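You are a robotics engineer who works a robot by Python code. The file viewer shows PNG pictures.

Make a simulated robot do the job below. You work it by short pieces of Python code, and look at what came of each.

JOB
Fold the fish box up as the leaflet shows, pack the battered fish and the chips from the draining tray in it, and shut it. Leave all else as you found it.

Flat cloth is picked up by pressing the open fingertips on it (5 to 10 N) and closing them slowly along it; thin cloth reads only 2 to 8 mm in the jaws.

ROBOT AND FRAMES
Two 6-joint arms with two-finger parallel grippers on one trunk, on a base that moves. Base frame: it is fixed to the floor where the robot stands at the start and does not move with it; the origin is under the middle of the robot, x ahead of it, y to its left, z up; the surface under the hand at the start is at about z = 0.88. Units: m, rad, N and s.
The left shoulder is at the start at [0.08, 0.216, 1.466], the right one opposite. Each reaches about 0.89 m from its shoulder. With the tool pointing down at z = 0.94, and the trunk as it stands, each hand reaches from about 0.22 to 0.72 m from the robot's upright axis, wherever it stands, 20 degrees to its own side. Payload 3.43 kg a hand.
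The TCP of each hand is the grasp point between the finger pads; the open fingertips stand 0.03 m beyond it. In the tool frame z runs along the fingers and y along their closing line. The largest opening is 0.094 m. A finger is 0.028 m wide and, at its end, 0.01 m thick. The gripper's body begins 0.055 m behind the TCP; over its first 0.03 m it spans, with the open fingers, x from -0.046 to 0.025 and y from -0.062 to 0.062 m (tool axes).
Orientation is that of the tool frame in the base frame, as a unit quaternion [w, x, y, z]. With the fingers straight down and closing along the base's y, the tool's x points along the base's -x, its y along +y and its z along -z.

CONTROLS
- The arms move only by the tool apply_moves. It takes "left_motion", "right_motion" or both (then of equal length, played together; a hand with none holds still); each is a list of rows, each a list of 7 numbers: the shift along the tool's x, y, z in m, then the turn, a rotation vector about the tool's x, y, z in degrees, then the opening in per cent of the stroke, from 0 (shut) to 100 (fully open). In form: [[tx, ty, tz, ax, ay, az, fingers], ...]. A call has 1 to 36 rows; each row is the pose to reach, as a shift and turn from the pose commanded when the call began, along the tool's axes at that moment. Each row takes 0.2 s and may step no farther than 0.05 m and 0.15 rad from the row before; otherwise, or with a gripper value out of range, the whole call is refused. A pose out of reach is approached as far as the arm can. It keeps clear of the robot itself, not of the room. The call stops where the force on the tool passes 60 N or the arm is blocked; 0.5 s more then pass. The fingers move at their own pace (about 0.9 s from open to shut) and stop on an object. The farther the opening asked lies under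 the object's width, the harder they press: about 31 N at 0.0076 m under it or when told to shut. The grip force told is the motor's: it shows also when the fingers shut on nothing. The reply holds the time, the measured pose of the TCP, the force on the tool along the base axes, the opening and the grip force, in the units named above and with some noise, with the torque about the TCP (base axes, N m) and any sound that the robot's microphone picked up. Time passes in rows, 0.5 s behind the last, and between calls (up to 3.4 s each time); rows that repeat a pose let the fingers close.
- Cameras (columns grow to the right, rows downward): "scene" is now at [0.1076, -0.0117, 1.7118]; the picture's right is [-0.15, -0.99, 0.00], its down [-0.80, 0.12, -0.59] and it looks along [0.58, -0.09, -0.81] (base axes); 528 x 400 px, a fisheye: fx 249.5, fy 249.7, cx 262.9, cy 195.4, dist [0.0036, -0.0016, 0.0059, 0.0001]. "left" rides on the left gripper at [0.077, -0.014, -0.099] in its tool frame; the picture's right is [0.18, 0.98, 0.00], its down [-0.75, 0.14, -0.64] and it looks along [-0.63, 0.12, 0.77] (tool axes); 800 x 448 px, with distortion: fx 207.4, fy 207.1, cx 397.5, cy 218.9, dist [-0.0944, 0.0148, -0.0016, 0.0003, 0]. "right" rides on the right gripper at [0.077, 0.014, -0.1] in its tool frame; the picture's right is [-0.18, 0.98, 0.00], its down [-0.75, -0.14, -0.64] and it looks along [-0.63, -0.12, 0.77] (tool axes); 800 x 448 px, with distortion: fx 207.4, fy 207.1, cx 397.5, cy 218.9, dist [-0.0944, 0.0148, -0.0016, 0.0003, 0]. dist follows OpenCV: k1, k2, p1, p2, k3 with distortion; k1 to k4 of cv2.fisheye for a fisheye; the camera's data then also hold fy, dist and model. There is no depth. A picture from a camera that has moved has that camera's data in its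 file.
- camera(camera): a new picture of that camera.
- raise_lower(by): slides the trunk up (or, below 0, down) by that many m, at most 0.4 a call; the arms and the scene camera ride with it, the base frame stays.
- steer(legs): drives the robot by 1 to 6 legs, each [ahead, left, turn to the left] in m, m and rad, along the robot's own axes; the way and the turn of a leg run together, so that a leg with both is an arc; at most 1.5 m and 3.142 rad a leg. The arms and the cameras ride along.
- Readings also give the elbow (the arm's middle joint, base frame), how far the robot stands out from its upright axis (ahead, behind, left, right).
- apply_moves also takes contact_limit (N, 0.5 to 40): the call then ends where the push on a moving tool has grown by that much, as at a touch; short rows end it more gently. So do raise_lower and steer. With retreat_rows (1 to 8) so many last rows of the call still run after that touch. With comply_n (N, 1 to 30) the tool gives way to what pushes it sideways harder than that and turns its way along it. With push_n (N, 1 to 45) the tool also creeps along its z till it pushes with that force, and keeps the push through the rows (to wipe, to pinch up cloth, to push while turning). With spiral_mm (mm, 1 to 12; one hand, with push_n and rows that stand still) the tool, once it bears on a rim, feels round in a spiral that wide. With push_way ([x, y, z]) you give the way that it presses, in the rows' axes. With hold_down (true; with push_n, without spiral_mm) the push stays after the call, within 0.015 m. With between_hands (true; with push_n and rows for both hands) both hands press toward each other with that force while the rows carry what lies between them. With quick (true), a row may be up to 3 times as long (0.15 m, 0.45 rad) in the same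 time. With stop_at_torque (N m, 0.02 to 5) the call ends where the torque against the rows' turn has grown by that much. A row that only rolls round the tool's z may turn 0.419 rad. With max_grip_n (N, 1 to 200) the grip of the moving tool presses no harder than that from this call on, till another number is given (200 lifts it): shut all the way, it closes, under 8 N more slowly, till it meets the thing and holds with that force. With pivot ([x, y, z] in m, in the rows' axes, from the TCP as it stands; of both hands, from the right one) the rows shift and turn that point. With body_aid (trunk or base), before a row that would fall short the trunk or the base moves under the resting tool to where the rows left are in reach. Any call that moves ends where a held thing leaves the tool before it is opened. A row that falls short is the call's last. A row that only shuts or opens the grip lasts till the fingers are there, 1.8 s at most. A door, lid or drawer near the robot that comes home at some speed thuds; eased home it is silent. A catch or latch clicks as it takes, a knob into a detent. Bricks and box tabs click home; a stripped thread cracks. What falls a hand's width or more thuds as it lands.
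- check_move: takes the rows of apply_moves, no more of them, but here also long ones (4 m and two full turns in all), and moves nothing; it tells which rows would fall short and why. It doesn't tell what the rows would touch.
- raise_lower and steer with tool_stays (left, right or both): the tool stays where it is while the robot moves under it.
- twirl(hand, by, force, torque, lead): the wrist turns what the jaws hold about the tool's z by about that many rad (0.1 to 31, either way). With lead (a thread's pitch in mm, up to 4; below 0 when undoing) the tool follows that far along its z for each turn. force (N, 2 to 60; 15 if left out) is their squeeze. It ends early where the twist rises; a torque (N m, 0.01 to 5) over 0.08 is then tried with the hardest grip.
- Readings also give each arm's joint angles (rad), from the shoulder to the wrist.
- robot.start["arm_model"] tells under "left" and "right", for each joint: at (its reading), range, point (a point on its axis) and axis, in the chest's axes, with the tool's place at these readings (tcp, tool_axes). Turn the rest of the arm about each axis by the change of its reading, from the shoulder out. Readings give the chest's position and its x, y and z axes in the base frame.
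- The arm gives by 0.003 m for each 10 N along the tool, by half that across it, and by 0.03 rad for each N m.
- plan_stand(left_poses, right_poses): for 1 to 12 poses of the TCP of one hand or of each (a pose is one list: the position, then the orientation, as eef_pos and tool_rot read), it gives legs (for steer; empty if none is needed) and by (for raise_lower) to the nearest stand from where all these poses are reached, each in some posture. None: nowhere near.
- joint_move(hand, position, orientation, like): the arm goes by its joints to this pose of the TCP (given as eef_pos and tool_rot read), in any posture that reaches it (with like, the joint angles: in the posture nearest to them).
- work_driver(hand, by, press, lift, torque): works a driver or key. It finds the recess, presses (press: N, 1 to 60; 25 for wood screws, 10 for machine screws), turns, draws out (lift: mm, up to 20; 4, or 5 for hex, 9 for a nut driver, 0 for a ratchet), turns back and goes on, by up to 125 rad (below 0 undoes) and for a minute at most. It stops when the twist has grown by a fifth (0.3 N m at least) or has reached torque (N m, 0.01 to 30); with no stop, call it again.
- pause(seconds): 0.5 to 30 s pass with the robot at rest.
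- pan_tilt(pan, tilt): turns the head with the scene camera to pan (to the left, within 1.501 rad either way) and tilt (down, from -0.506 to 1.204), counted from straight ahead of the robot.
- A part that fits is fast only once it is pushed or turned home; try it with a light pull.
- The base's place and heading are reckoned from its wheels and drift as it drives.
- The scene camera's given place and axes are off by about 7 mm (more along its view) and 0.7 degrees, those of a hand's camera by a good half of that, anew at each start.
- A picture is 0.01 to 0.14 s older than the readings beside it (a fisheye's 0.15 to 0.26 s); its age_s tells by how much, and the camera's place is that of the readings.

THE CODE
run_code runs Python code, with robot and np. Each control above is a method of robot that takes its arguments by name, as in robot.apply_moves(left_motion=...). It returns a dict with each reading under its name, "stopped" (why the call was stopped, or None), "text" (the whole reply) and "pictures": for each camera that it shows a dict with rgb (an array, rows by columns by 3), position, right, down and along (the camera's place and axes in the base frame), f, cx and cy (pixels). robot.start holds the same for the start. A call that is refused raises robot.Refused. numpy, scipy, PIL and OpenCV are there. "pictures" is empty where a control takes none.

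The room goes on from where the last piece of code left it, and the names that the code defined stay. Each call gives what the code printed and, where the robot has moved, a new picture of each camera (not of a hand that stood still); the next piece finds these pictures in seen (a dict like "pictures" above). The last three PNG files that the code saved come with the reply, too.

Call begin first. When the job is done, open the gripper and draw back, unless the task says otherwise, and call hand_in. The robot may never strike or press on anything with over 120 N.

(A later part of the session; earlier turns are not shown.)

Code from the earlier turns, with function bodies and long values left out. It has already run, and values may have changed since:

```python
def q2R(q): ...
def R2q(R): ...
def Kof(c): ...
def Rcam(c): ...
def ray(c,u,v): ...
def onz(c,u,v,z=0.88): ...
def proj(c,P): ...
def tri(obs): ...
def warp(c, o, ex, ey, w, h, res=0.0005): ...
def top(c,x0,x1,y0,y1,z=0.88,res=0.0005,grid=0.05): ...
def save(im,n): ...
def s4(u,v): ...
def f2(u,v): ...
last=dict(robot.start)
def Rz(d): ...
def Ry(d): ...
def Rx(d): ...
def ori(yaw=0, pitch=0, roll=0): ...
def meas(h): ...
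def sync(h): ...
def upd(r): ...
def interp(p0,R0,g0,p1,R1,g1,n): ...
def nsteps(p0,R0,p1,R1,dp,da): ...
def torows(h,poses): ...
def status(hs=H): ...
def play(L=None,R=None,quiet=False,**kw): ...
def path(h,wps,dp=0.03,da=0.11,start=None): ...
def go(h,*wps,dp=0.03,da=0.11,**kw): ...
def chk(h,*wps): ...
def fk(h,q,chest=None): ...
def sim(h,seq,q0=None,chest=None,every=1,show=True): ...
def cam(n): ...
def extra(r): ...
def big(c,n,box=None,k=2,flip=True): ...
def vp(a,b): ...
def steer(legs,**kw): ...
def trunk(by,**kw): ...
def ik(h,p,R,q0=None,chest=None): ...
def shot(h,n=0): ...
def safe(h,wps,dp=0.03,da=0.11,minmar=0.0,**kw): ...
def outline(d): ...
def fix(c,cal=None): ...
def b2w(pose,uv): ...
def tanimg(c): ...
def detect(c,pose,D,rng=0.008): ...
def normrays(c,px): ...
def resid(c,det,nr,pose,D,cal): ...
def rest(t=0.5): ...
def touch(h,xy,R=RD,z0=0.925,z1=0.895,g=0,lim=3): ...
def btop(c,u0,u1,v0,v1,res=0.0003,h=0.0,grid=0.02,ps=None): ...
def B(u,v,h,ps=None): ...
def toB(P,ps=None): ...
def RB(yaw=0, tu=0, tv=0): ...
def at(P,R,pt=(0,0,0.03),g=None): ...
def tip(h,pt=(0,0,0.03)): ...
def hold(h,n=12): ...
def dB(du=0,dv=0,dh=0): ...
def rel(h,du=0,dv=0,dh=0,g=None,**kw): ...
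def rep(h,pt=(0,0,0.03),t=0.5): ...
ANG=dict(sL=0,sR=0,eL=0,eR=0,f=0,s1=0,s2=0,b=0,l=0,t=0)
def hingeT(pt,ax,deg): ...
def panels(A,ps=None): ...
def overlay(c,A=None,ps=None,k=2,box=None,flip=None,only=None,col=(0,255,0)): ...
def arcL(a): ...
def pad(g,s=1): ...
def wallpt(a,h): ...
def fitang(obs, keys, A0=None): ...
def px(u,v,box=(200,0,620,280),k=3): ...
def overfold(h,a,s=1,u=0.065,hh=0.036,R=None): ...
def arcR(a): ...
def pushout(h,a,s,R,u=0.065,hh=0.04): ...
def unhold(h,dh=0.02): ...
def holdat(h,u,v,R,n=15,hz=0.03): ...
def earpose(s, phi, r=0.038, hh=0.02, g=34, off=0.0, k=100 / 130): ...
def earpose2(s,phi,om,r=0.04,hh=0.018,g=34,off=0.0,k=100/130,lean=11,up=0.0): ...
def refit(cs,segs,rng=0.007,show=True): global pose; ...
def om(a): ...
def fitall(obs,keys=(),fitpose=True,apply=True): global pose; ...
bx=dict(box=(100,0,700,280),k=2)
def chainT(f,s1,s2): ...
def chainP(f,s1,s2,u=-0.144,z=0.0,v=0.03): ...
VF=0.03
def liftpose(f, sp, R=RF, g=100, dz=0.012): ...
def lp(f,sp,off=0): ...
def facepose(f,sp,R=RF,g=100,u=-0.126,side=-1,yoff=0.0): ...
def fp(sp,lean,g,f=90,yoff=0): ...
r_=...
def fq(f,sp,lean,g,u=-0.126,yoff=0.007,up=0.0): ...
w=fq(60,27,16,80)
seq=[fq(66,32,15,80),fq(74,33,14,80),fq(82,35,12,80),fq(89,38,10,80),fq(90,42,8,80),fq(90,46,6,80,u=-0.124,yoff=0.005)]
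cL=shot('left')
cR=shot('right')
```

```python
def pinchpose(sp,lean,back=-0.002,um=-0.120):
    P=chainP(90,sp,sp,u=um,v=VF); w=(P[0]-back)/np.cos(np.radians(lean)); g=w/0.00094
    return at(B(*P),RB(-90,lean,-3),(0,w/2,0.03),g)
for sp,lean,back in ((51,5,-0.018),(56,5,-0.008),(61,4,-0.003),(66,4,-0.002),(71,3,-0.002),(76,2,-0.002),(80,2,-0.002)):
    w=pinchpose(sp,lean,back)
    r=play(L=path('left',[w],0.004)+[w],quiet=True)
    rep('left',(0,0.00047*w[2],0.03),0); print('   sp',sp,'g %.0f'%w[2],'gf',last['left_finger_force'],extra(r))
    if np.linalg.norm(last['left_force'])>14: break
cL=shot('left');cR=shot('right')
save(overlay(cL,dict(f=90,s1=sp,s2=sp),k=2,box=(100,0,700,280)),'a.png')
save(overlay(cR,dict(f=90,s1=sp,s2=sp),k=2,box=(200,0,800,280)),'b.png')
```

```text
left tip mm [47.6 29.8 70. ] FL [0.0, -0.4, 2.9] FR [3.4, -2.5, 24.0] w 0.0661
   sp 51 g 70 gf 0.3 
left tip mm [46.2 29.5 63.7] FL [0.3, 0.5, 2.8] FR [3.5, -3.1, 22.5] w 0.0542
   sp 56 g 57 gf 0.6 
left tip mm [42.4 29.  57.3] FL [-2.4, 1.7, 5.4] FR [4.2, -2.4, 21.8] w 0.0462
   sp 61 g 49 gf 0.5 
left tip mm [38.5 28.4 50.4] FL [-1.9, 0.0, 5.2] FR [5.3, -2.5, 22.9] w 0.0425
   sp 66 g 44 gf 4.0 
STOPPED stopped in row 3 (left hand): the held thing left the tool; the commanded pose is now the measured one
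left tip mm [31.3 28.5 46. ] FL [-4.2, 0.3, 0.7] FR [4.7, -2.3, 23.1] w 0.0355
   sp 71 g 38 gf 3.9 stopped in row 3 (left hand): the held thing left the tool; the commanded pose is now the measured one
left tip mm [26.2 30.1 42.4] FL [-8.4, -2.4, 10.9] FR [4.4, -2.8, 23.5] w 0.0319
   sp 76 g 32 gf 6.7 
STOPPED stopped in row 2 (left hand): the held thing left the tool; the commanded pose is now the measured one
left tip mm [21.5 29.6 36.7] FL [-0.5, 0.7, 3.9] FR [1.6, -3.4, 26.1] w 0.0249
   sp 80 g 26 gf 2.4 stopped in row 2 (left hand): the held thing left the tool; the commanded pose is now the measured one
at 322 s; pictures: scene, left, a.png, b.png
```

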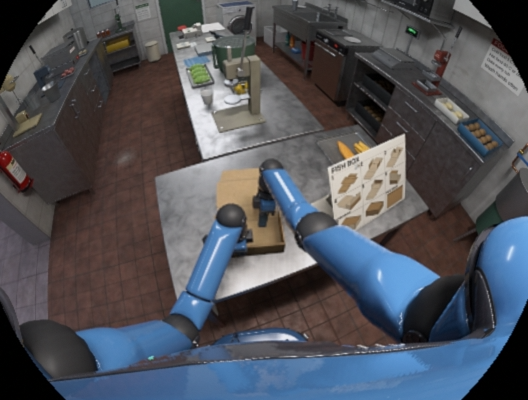

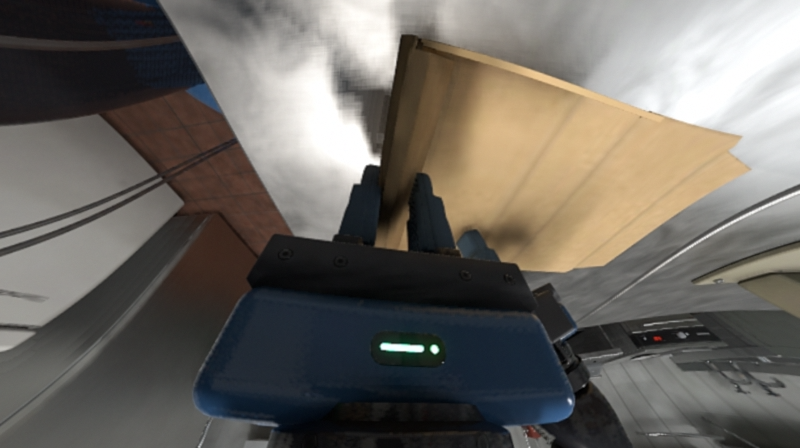

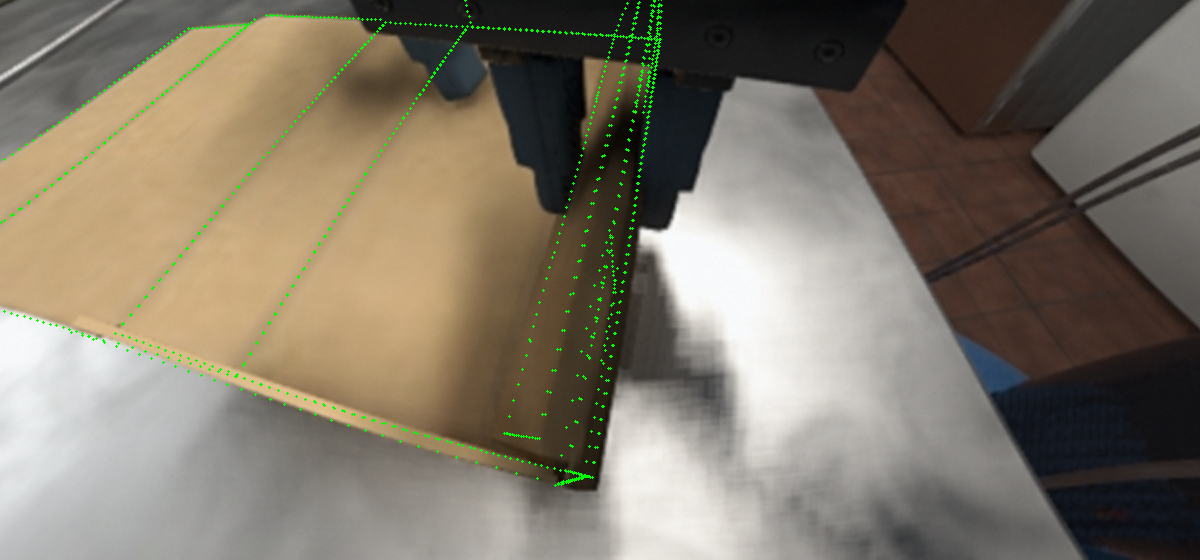

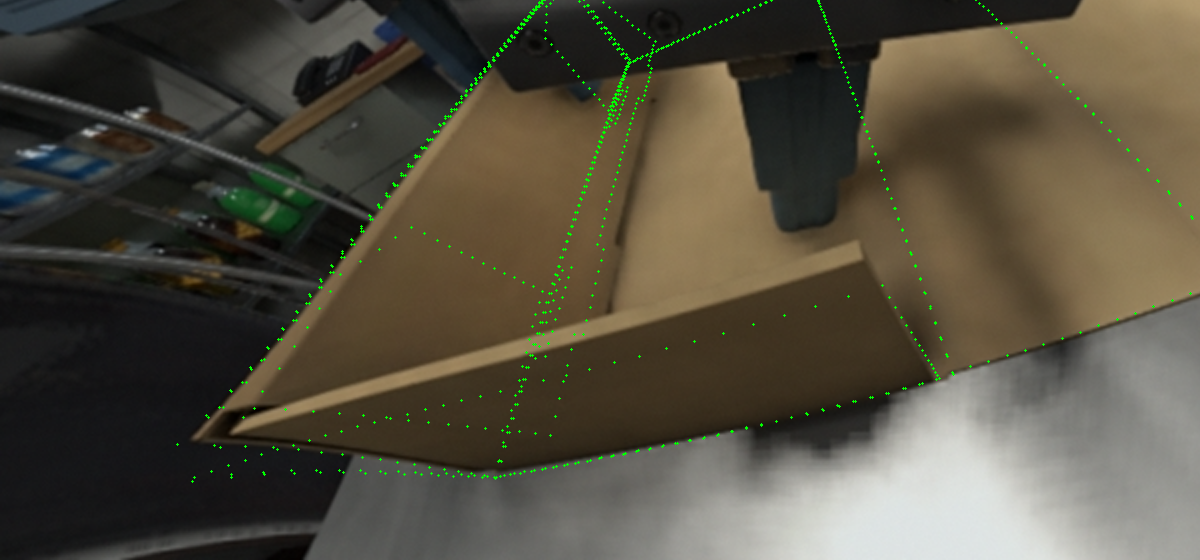

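```python
print(tip('left',(0,0,0.03)))
def pp(g,uc,h=0.035): return at(B(uc,VF,h),RB(-90,1,-3),(0,0,0.03),g)
for g,uc in ((19,0.0072),(14,0.0048),(8,0.0035)):
    w=pp(g,uc)
    r=play(L=[w]*4,quiet=True)
    rep('left',t=0); print('   g',g,'gf',last['left_finger_force'],extra(r))
cL=shot('left');cR=shot('right')
save(overlay(cL,dict(f=90,s1=90,s2=90),k=2,box=(100,0,700,280)),'a.png')
big(cR,'b.png',(300,0,800,280),3)
```

```text
[0.0091 0.0297 0.0361]
left tip mm [ 8.  30.3 37. ] FL [0.1, -2.0, 1.0] FR [3.5, -2.3, 25.5] w 0.0216
   g 19 gf 15.9 
left tip mm [ 7.9 30.2 37.2] FL [2.5, -0.4, 4.8] FR [2.2, -3.0, 25.7] w 0.021
   g 14 gf 27.8 
left tip mm [ 6.6 29.8 37.1] FL [3.6, -0.5, 3.3] FR [2.6, -1.4, 24.1] w 0.0211
   g 8 gf 27.6
at 325 s; pictures: scene, left, a.png, b.png
```

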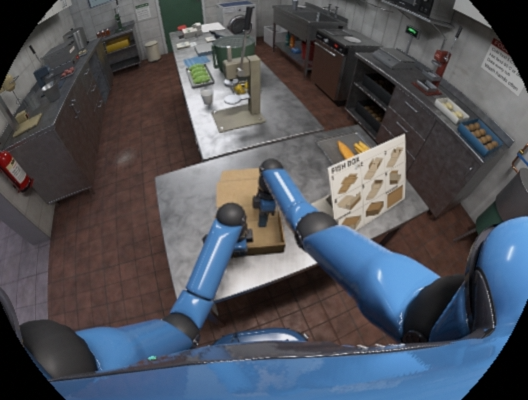

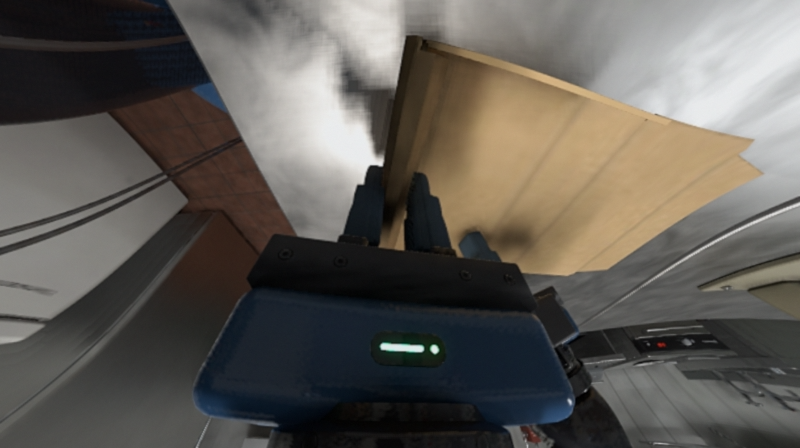

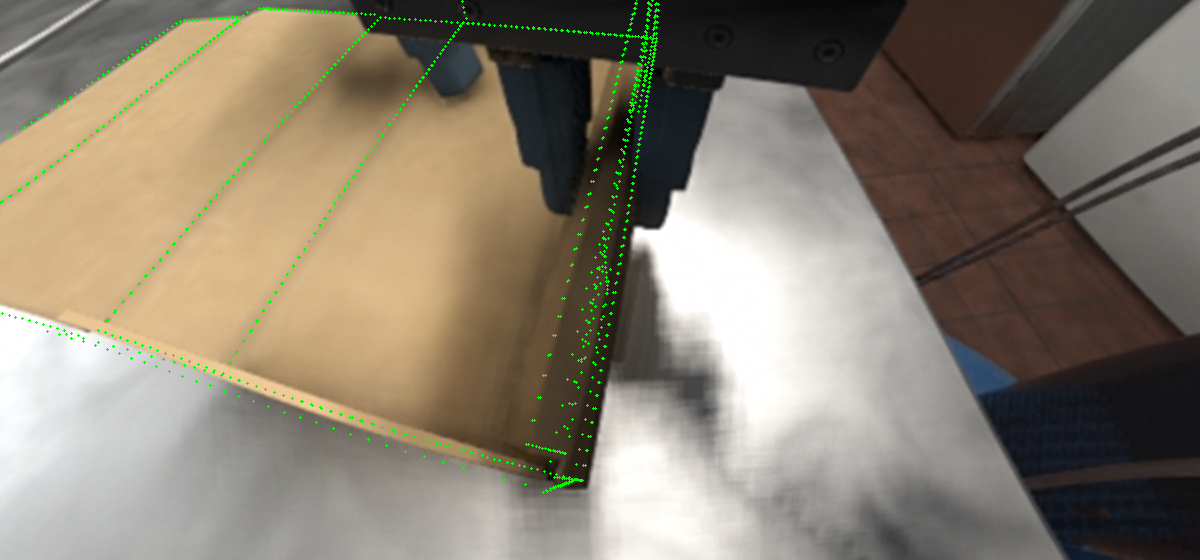

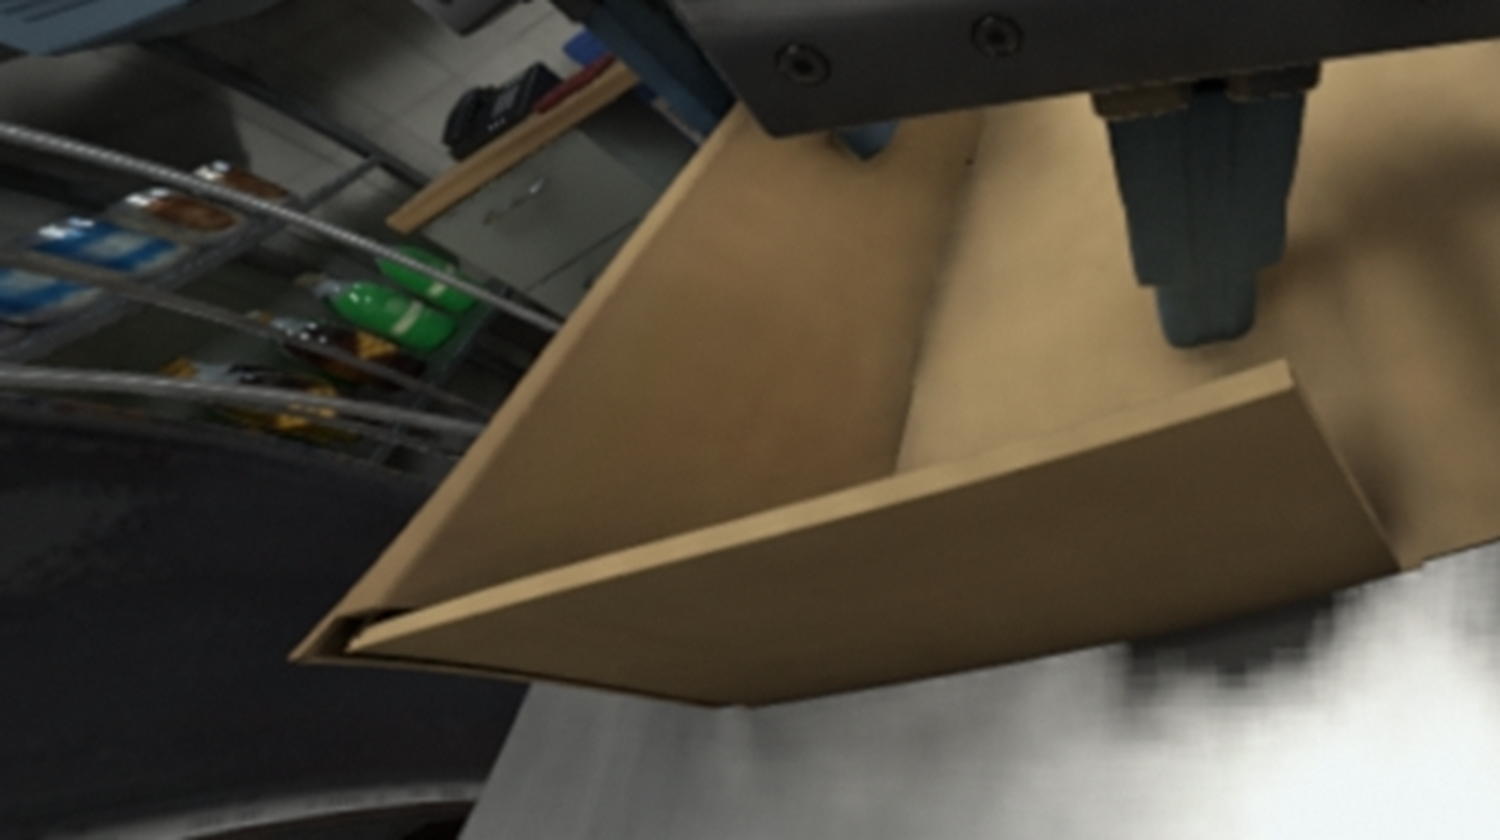

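```python
w=pp(20,0.008,0.036); r=play(L=[w]*3,quiet=True); rep('left',t=0); print(last['left_finger_force'])
unhold('right',0.03)
wp=[at(B(0.13,-0.07,0.07),RB(110,-15,8),g=0),at(B(0.09,-0.06,0.05),RB(150,-20,8),g=100)]
s=path('right',wp); sim('right',s); print(robot.check_move(right_motion=torows('right',s))['text'])
```

```text
left tip mm [ 6.5 29.8 36.9] FL [-3.3, -2.2, 3.1] FR [3.8, -0.4, 23.1] w 0.0214
11.5
right rows 11 worst margin,row,joint (0.104, 10, 5) err 0.0000 jump 0.10 q end [-0.18  0.56  0.    1.02  0.21 -1.9  -2.41]
every row is in reach
at 328 s; pictures: scene, right, left
```

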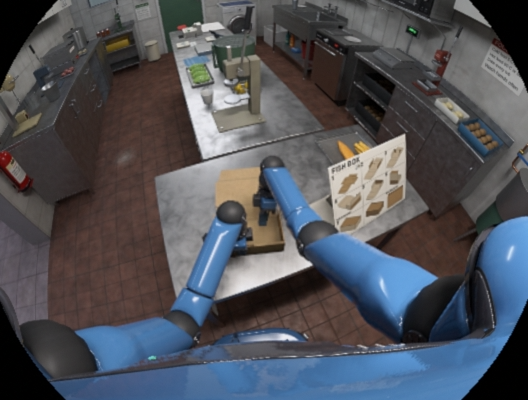

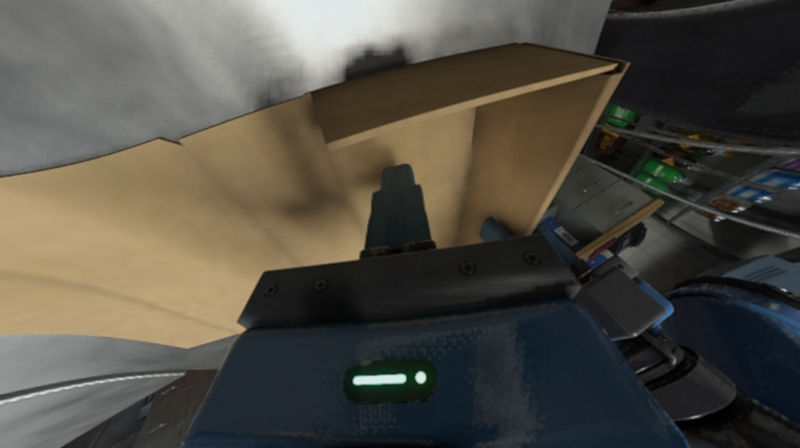

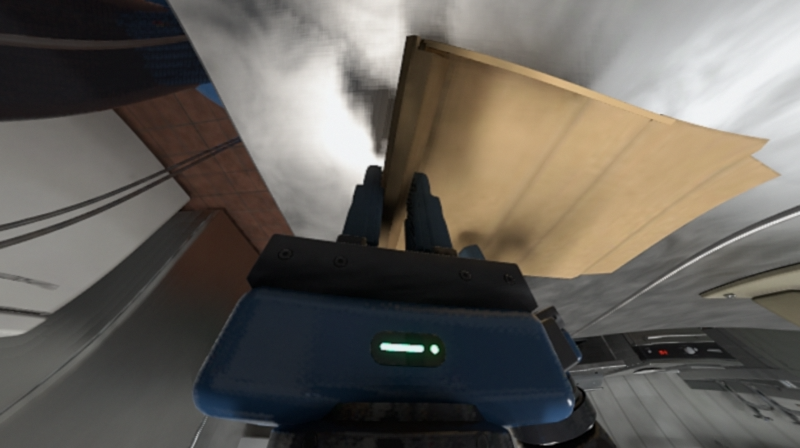

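```python
wp=[at(B(0.115,-0.05,0.035),RB(110,-17,8),g=0),at(B(0.10,-0.055,0.02),RB(150,-22,8),g=0)]
safe('right',wp)
cR=shot('right',0.5)
big(cR,'a.png',(250,60,650,280),4)
save(overlay(cR,dict(f=90,s1=80,s2=80),k=4,box=(250,60,650,280)),'b.png')
```

```text
right p [0.5977 0.0621 0.9253] err mm [ 1.1 -0.8 -2.2] deg 0.5 F [0.0, -0.2, -0.2] w 0.0 gf 21.9
at 331 s; pictures: scene, right, a.png, b.png
```

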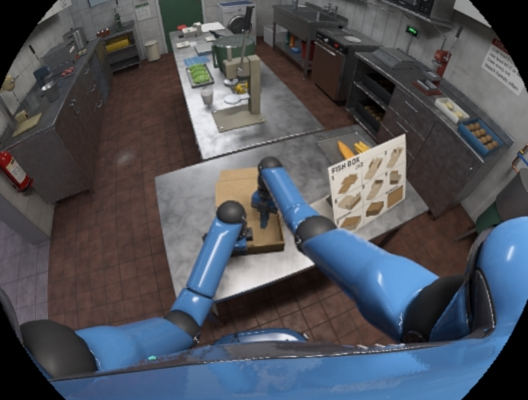

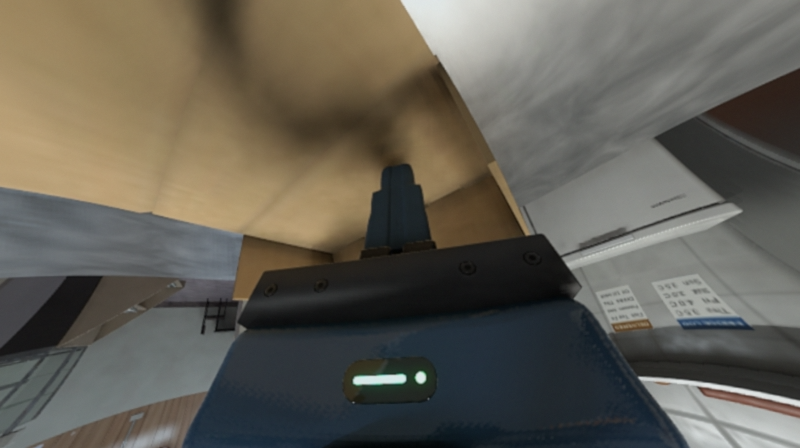

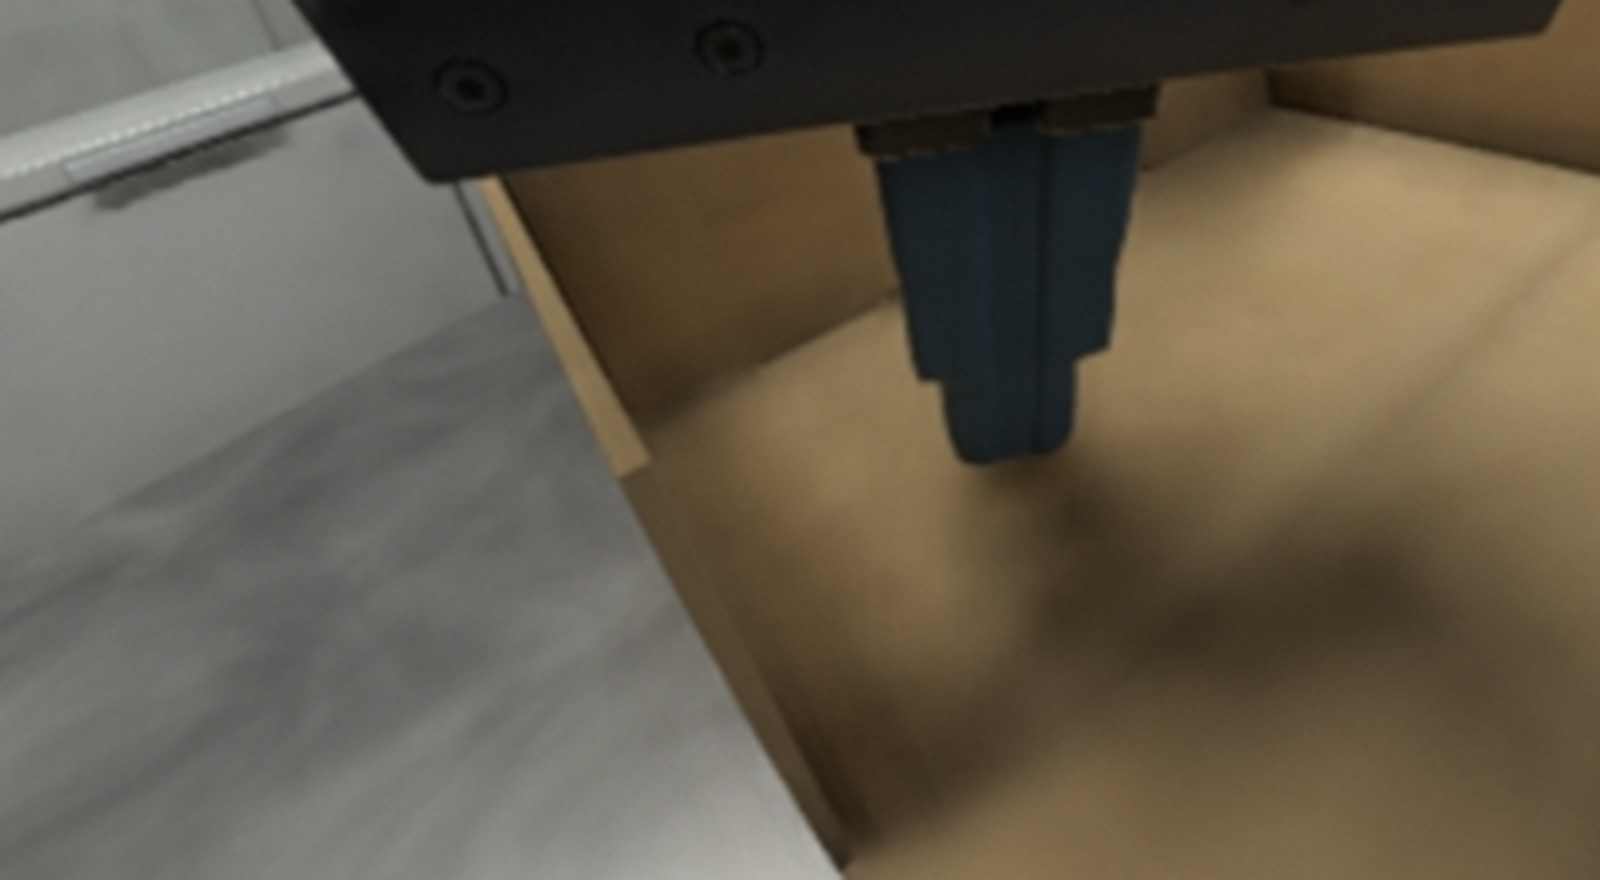

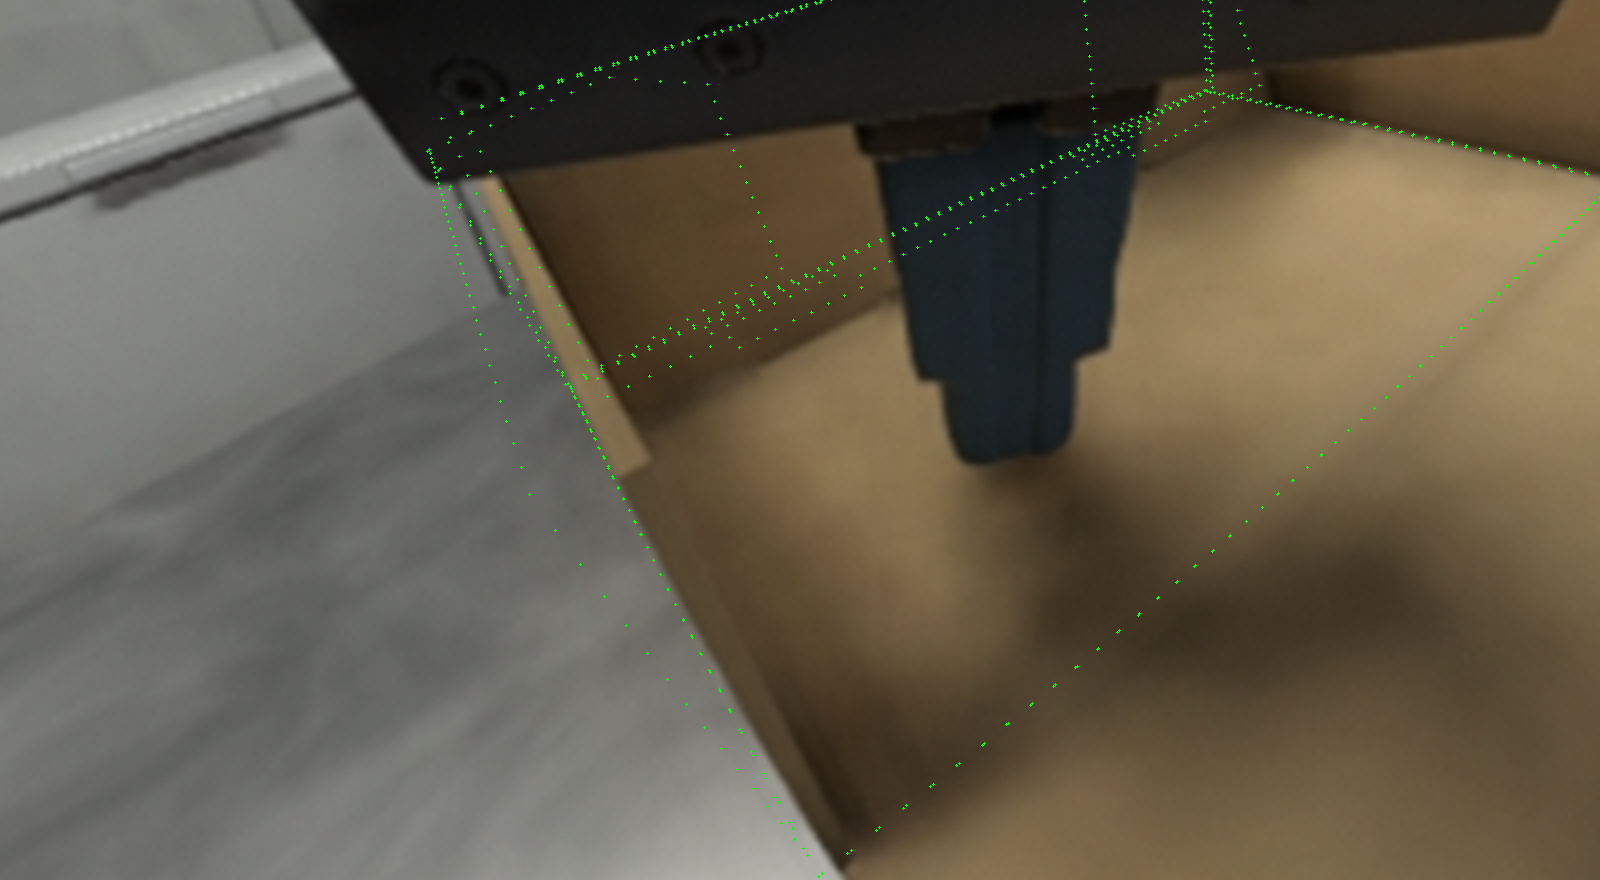

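```python
safe('right',[at(B(0.10,-0.055,0.02),RB(90,-17,9),g=0),at(B(0.10,-0.055,0.010),RB(90,-17,9),g=0)],quiet=True)
hold('right',22)
print(tip('left',(0,-last['left_width']/2,0.03)),last['left_force'])
p,R=meas('left'); T0=tip('left',(0,-last['left_width']/2,0.03))
def leanpose(lean,w,g,dh=0.0): return at(B(T0[0],T0[1],T0[2]+dh),RB(-90,lean,-3),(0,-w/2,0.03),g)
sync('left')
for lean in (3,5,7,9):
    w=leanpose(lean,last['left_width'],15)
    r=play(L=[w]*3,quiet=True); rep('left',(0,-last['left_width']/2,0.03),t=0); print('   lean',lean,'gf',last['left_finger_force'],extra(r))
    if last['left_width']<0.017: break
```

```text
hold right  [ 0.0988 -0.0543  0.0045] [1.7, -3.8, 22.1]
[-0.0014  0.031   0.0368] [0.7, 0.2, 3.2]
left tip mm [ 0.6 30.4 36.4] FL [3.3, 0.0, 0.6] FR [2.3, -4.6, 21.6] w 0.0192
   lean 3 gf 18.6 
left tip mm [-0.4 29.8 37.4] FL [4.1, 1.3, 1.8] FR [0.5, -4.6, 22.8] w 0.0184
   lean 5 gf 15.4 
left tip mm [ 0.2 30.  36. ] FL [4.4, 0.7, 2.2] FR [-0.3, -4.3, 23.0] w 0.0176
   lean 7 gf 14.7 
left tip mm [ 1.4 30.7 36.6] FL [4.8, -0.5, 2.4] FR [-1.0, -3.2, 23.0] w 0.0175
   lean 9 gf 13.9
at 338 s; pictures: scene, right, left
```

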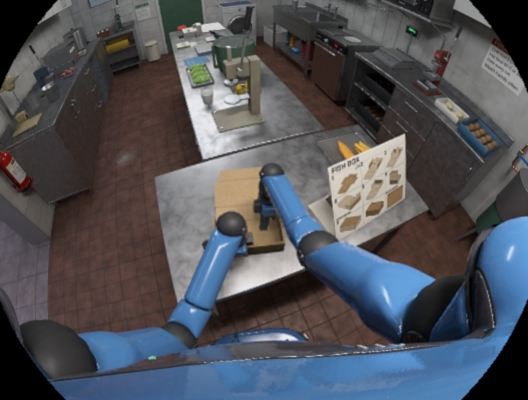

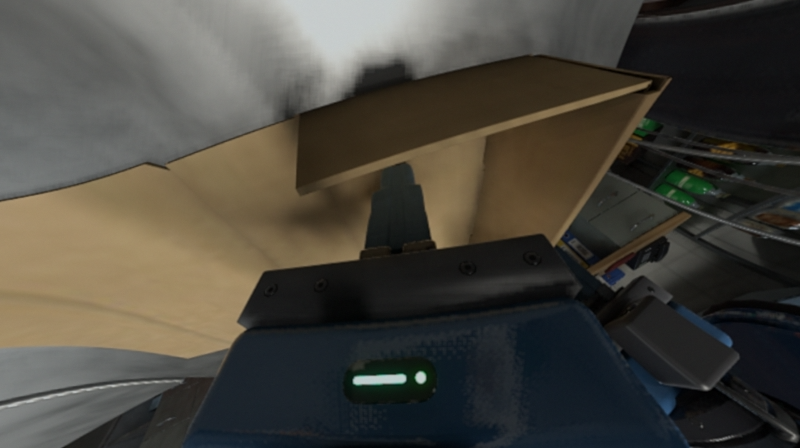

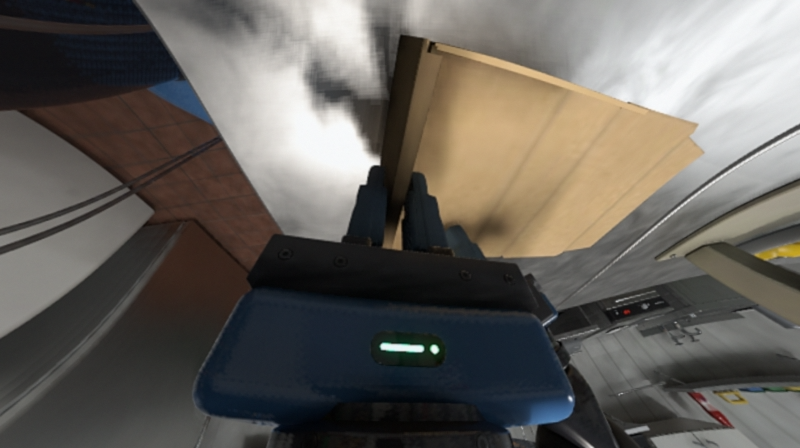

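```python
T0[0]=-0.0015; T0[2]=0.0372
for lean in (6,3,0):
    w=leanpose(lean,last['left_width']-0.001,8)
    r=play(L=[w]*3,quiet=True); rep('left',(0,-last['left_width']/2,0.03),t=0); print('   lean',lean,'gf',last['left_finger_force'],extra(r))
cR=shot('right');big(cR,'b.png',(300,0,800,280),3)
```

```text
left tip mm [-0.3 30.3 37.3] FL [6.4, 0.4, 0.8] FR [-0.8, -3.7, 22.9] w 0.0172
   lean 6 gf 31.0 
left tip mm [-0.7 30.7 39.4] FL [2.3, -0.4, 2.8] FR [0.4, -3.8, 21.6] w 0.0177
   lean 3 gf 31.1 
left tip mm [-1.3 30.4 38.2] FL [2.0, 1.2, 6.6] FR [2.1, -3.3, 20.6] w 0.0181
   lean 0 gf 31.1
at 340 s; pictures: scene, left, b.png
```

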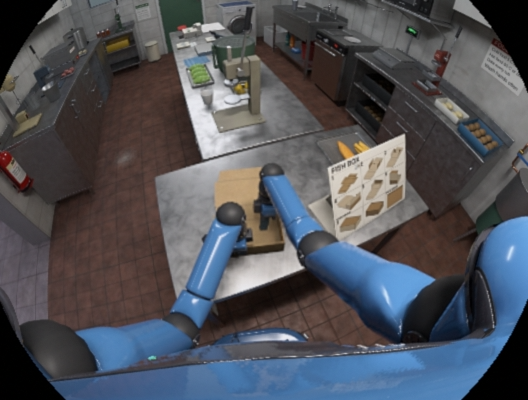

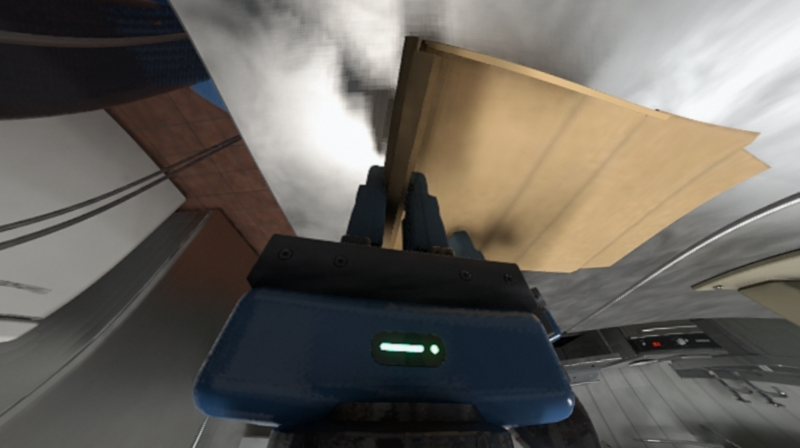

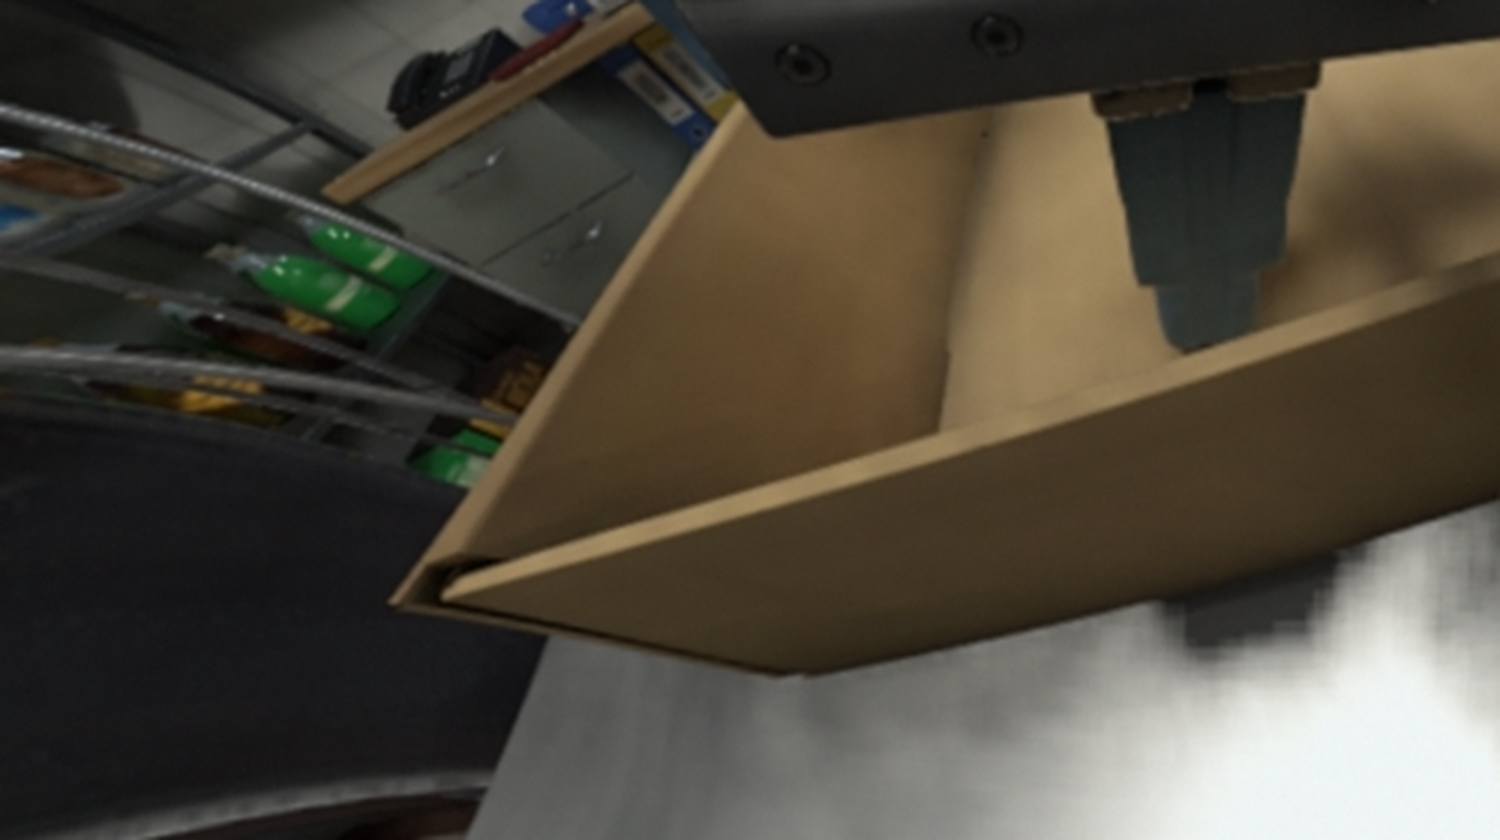

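```python
def tp(u,h,lean,w,g=None): return at(B(u,VF,h),RB(-90,lean,-1),(0,-w/2,0.03),w/0.00094 if g is None else g)
play(L=[tp(-0.003,0.038,-1,0.026)]*3,quiet=True); rep('left',(0,-0.013,0.03),t=0)
go('left',tp(-0.003,0.026,-2,0.030),dp=0.004,quiet=True); rep('left',(0,-0.015,0.03),t=0)
go('left',tp(-0.004,0.011,-3,0.034),dp=0.004,quiet=True); rep('left',(0,-0.017,0.03),t=0)
for lean,w in ((-3,0.027),(-2,0.022),(0,0.017),(1,0.012),(1,0.008)):
    r=play(L=[tp(-0.0025,0.0115,lean,max(w,0.011),w/0.00094)]*3,quiet=True); rep('left',(0,-last['left_width']/2,0.03),t=0); print('   w',w,'gf',last['left_finger_force'],extra(r))
    if last['left_finger_force']>25: break
cR=shot('right');big(cR,'b.png',(300,0,800,280),3)
```

```text
left tip mm [-3.3 28.8 38.1] FL [-0.6, 0.3, 0.0] FR [0.5, -3.1, 22.2] w 0.0263
left tip mm [-4.6 29.4 26.3] FL [-0.7, -0.1, -0.3] FR [1.6, -2.9, 21.5] w 0.0301
left tip mm [-6.6 29.  12.3] FL [-2.0, 1.8, 4.4] FR [0.6, -4.3, 22.4] w 0.0329
left tip mm [-4.  29.1 12.2] FL [0.5, 1.2, 2.2] FR [-0.3, -4.2, 22.7] w 0.0294
   w 0.027 gf 10.1 
left tip mm [-2.4 30.6 10.9] FL [4.0, 0.5, 0.7] FR [-2.0, -4.8, 25.1] w 0.0245
   w 0.022 gf 15.7 
left tip mm [-3.3 28.4 11.7] FL [5.1, 0.4, 1.8] FR [-2.4, -3.1, 24.1] w 0.0204
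   w 0.017 gf 13.4 
left tip mm [-3.2 28.6 11.9] FL [6.6, -0.8, 1.8] FR [-0.8, -1.9, 24.0] w 0.0173
   w 0.012 gf 20.7 
left tip mm [-3.1 28.6 12. ] FL [7.3, -0.2, 1.9] FR [-1.0, -3.0, 22.7] w 0.0162
   w 0.008 gf 31.0
at 350 s; pictures: scene, left, b.png
```

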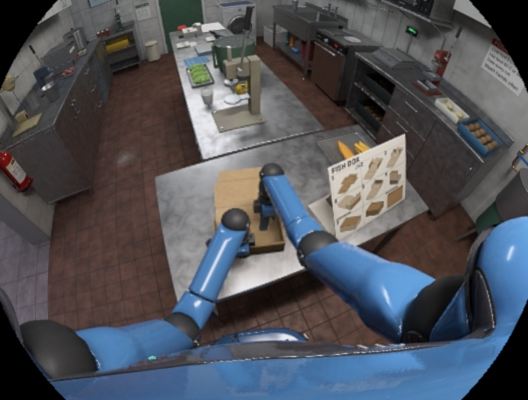

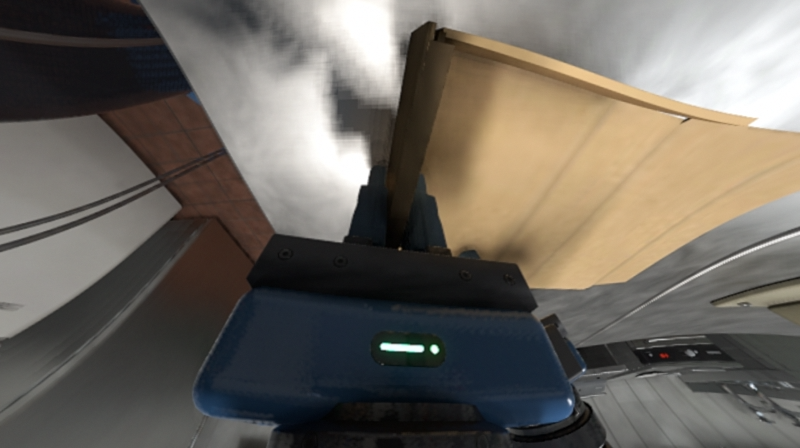

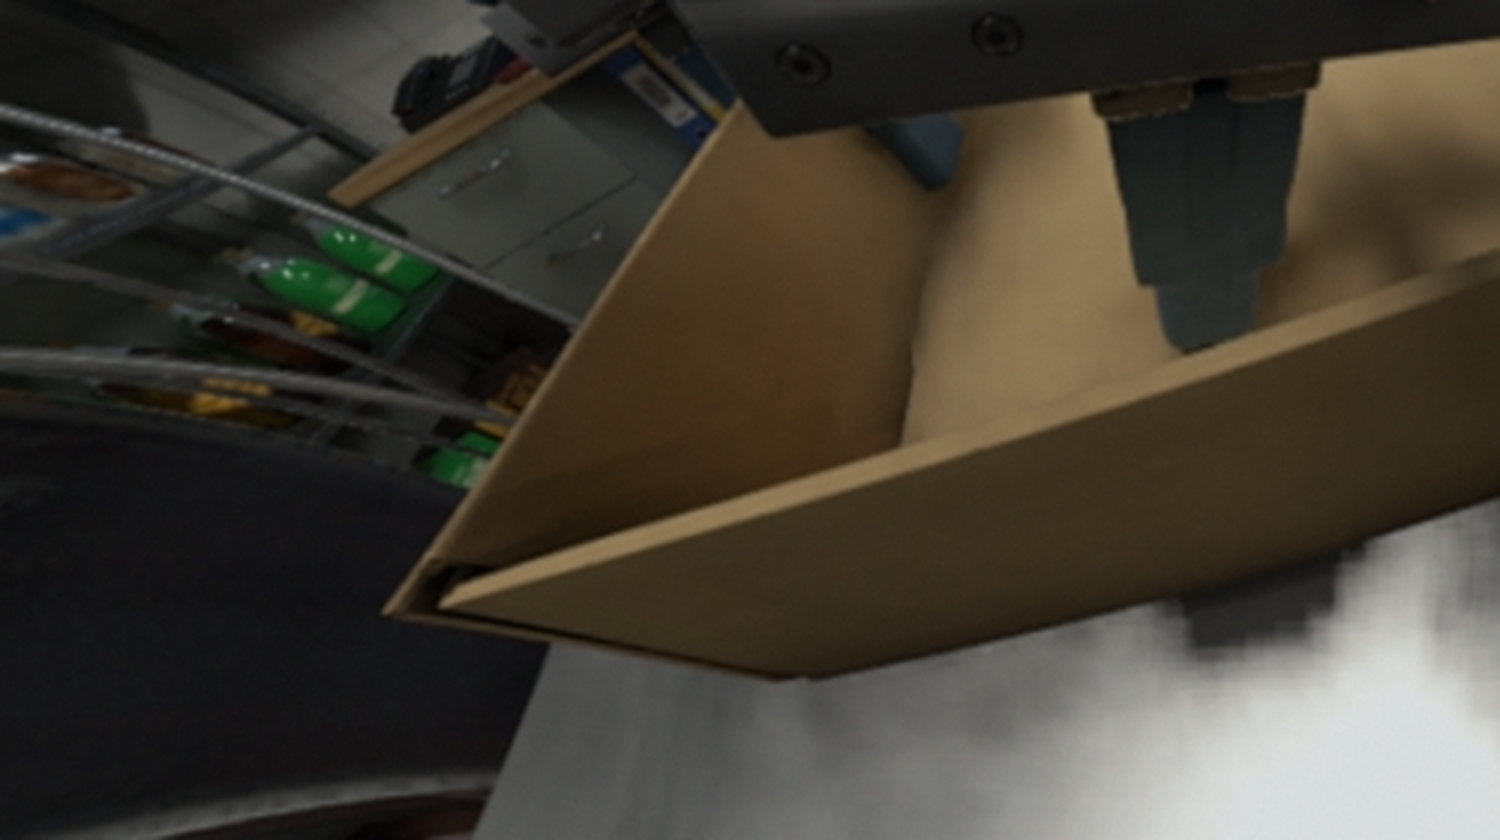

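```python
cL=shot('left'); 
im=cL['rgb'].astype(float)/255
c2=dict(cL); c2['rgb']=(np.clip(im*2.2,0,1)**0.8*255).astype(np.uint8)
big(c2,'a.png',(330,120,470,260),8)
big(c2,'b.png',(380,0,500,110),9)
c3=dict(cR); c3['rgb']=(np.clip(cR['rgb']/255*1.6,0,1)**0.8*255).astype(np.uint8)
big(c3,'c.png',(580,40,700,130),10)
print(last['left_ft_torque'],last['left_force'])
```

```text
[-0.09, -0.59, 0.22] [7.3, -0.2, 1.9]
at 350 s; pictures: a.png, b.png, c.png
```

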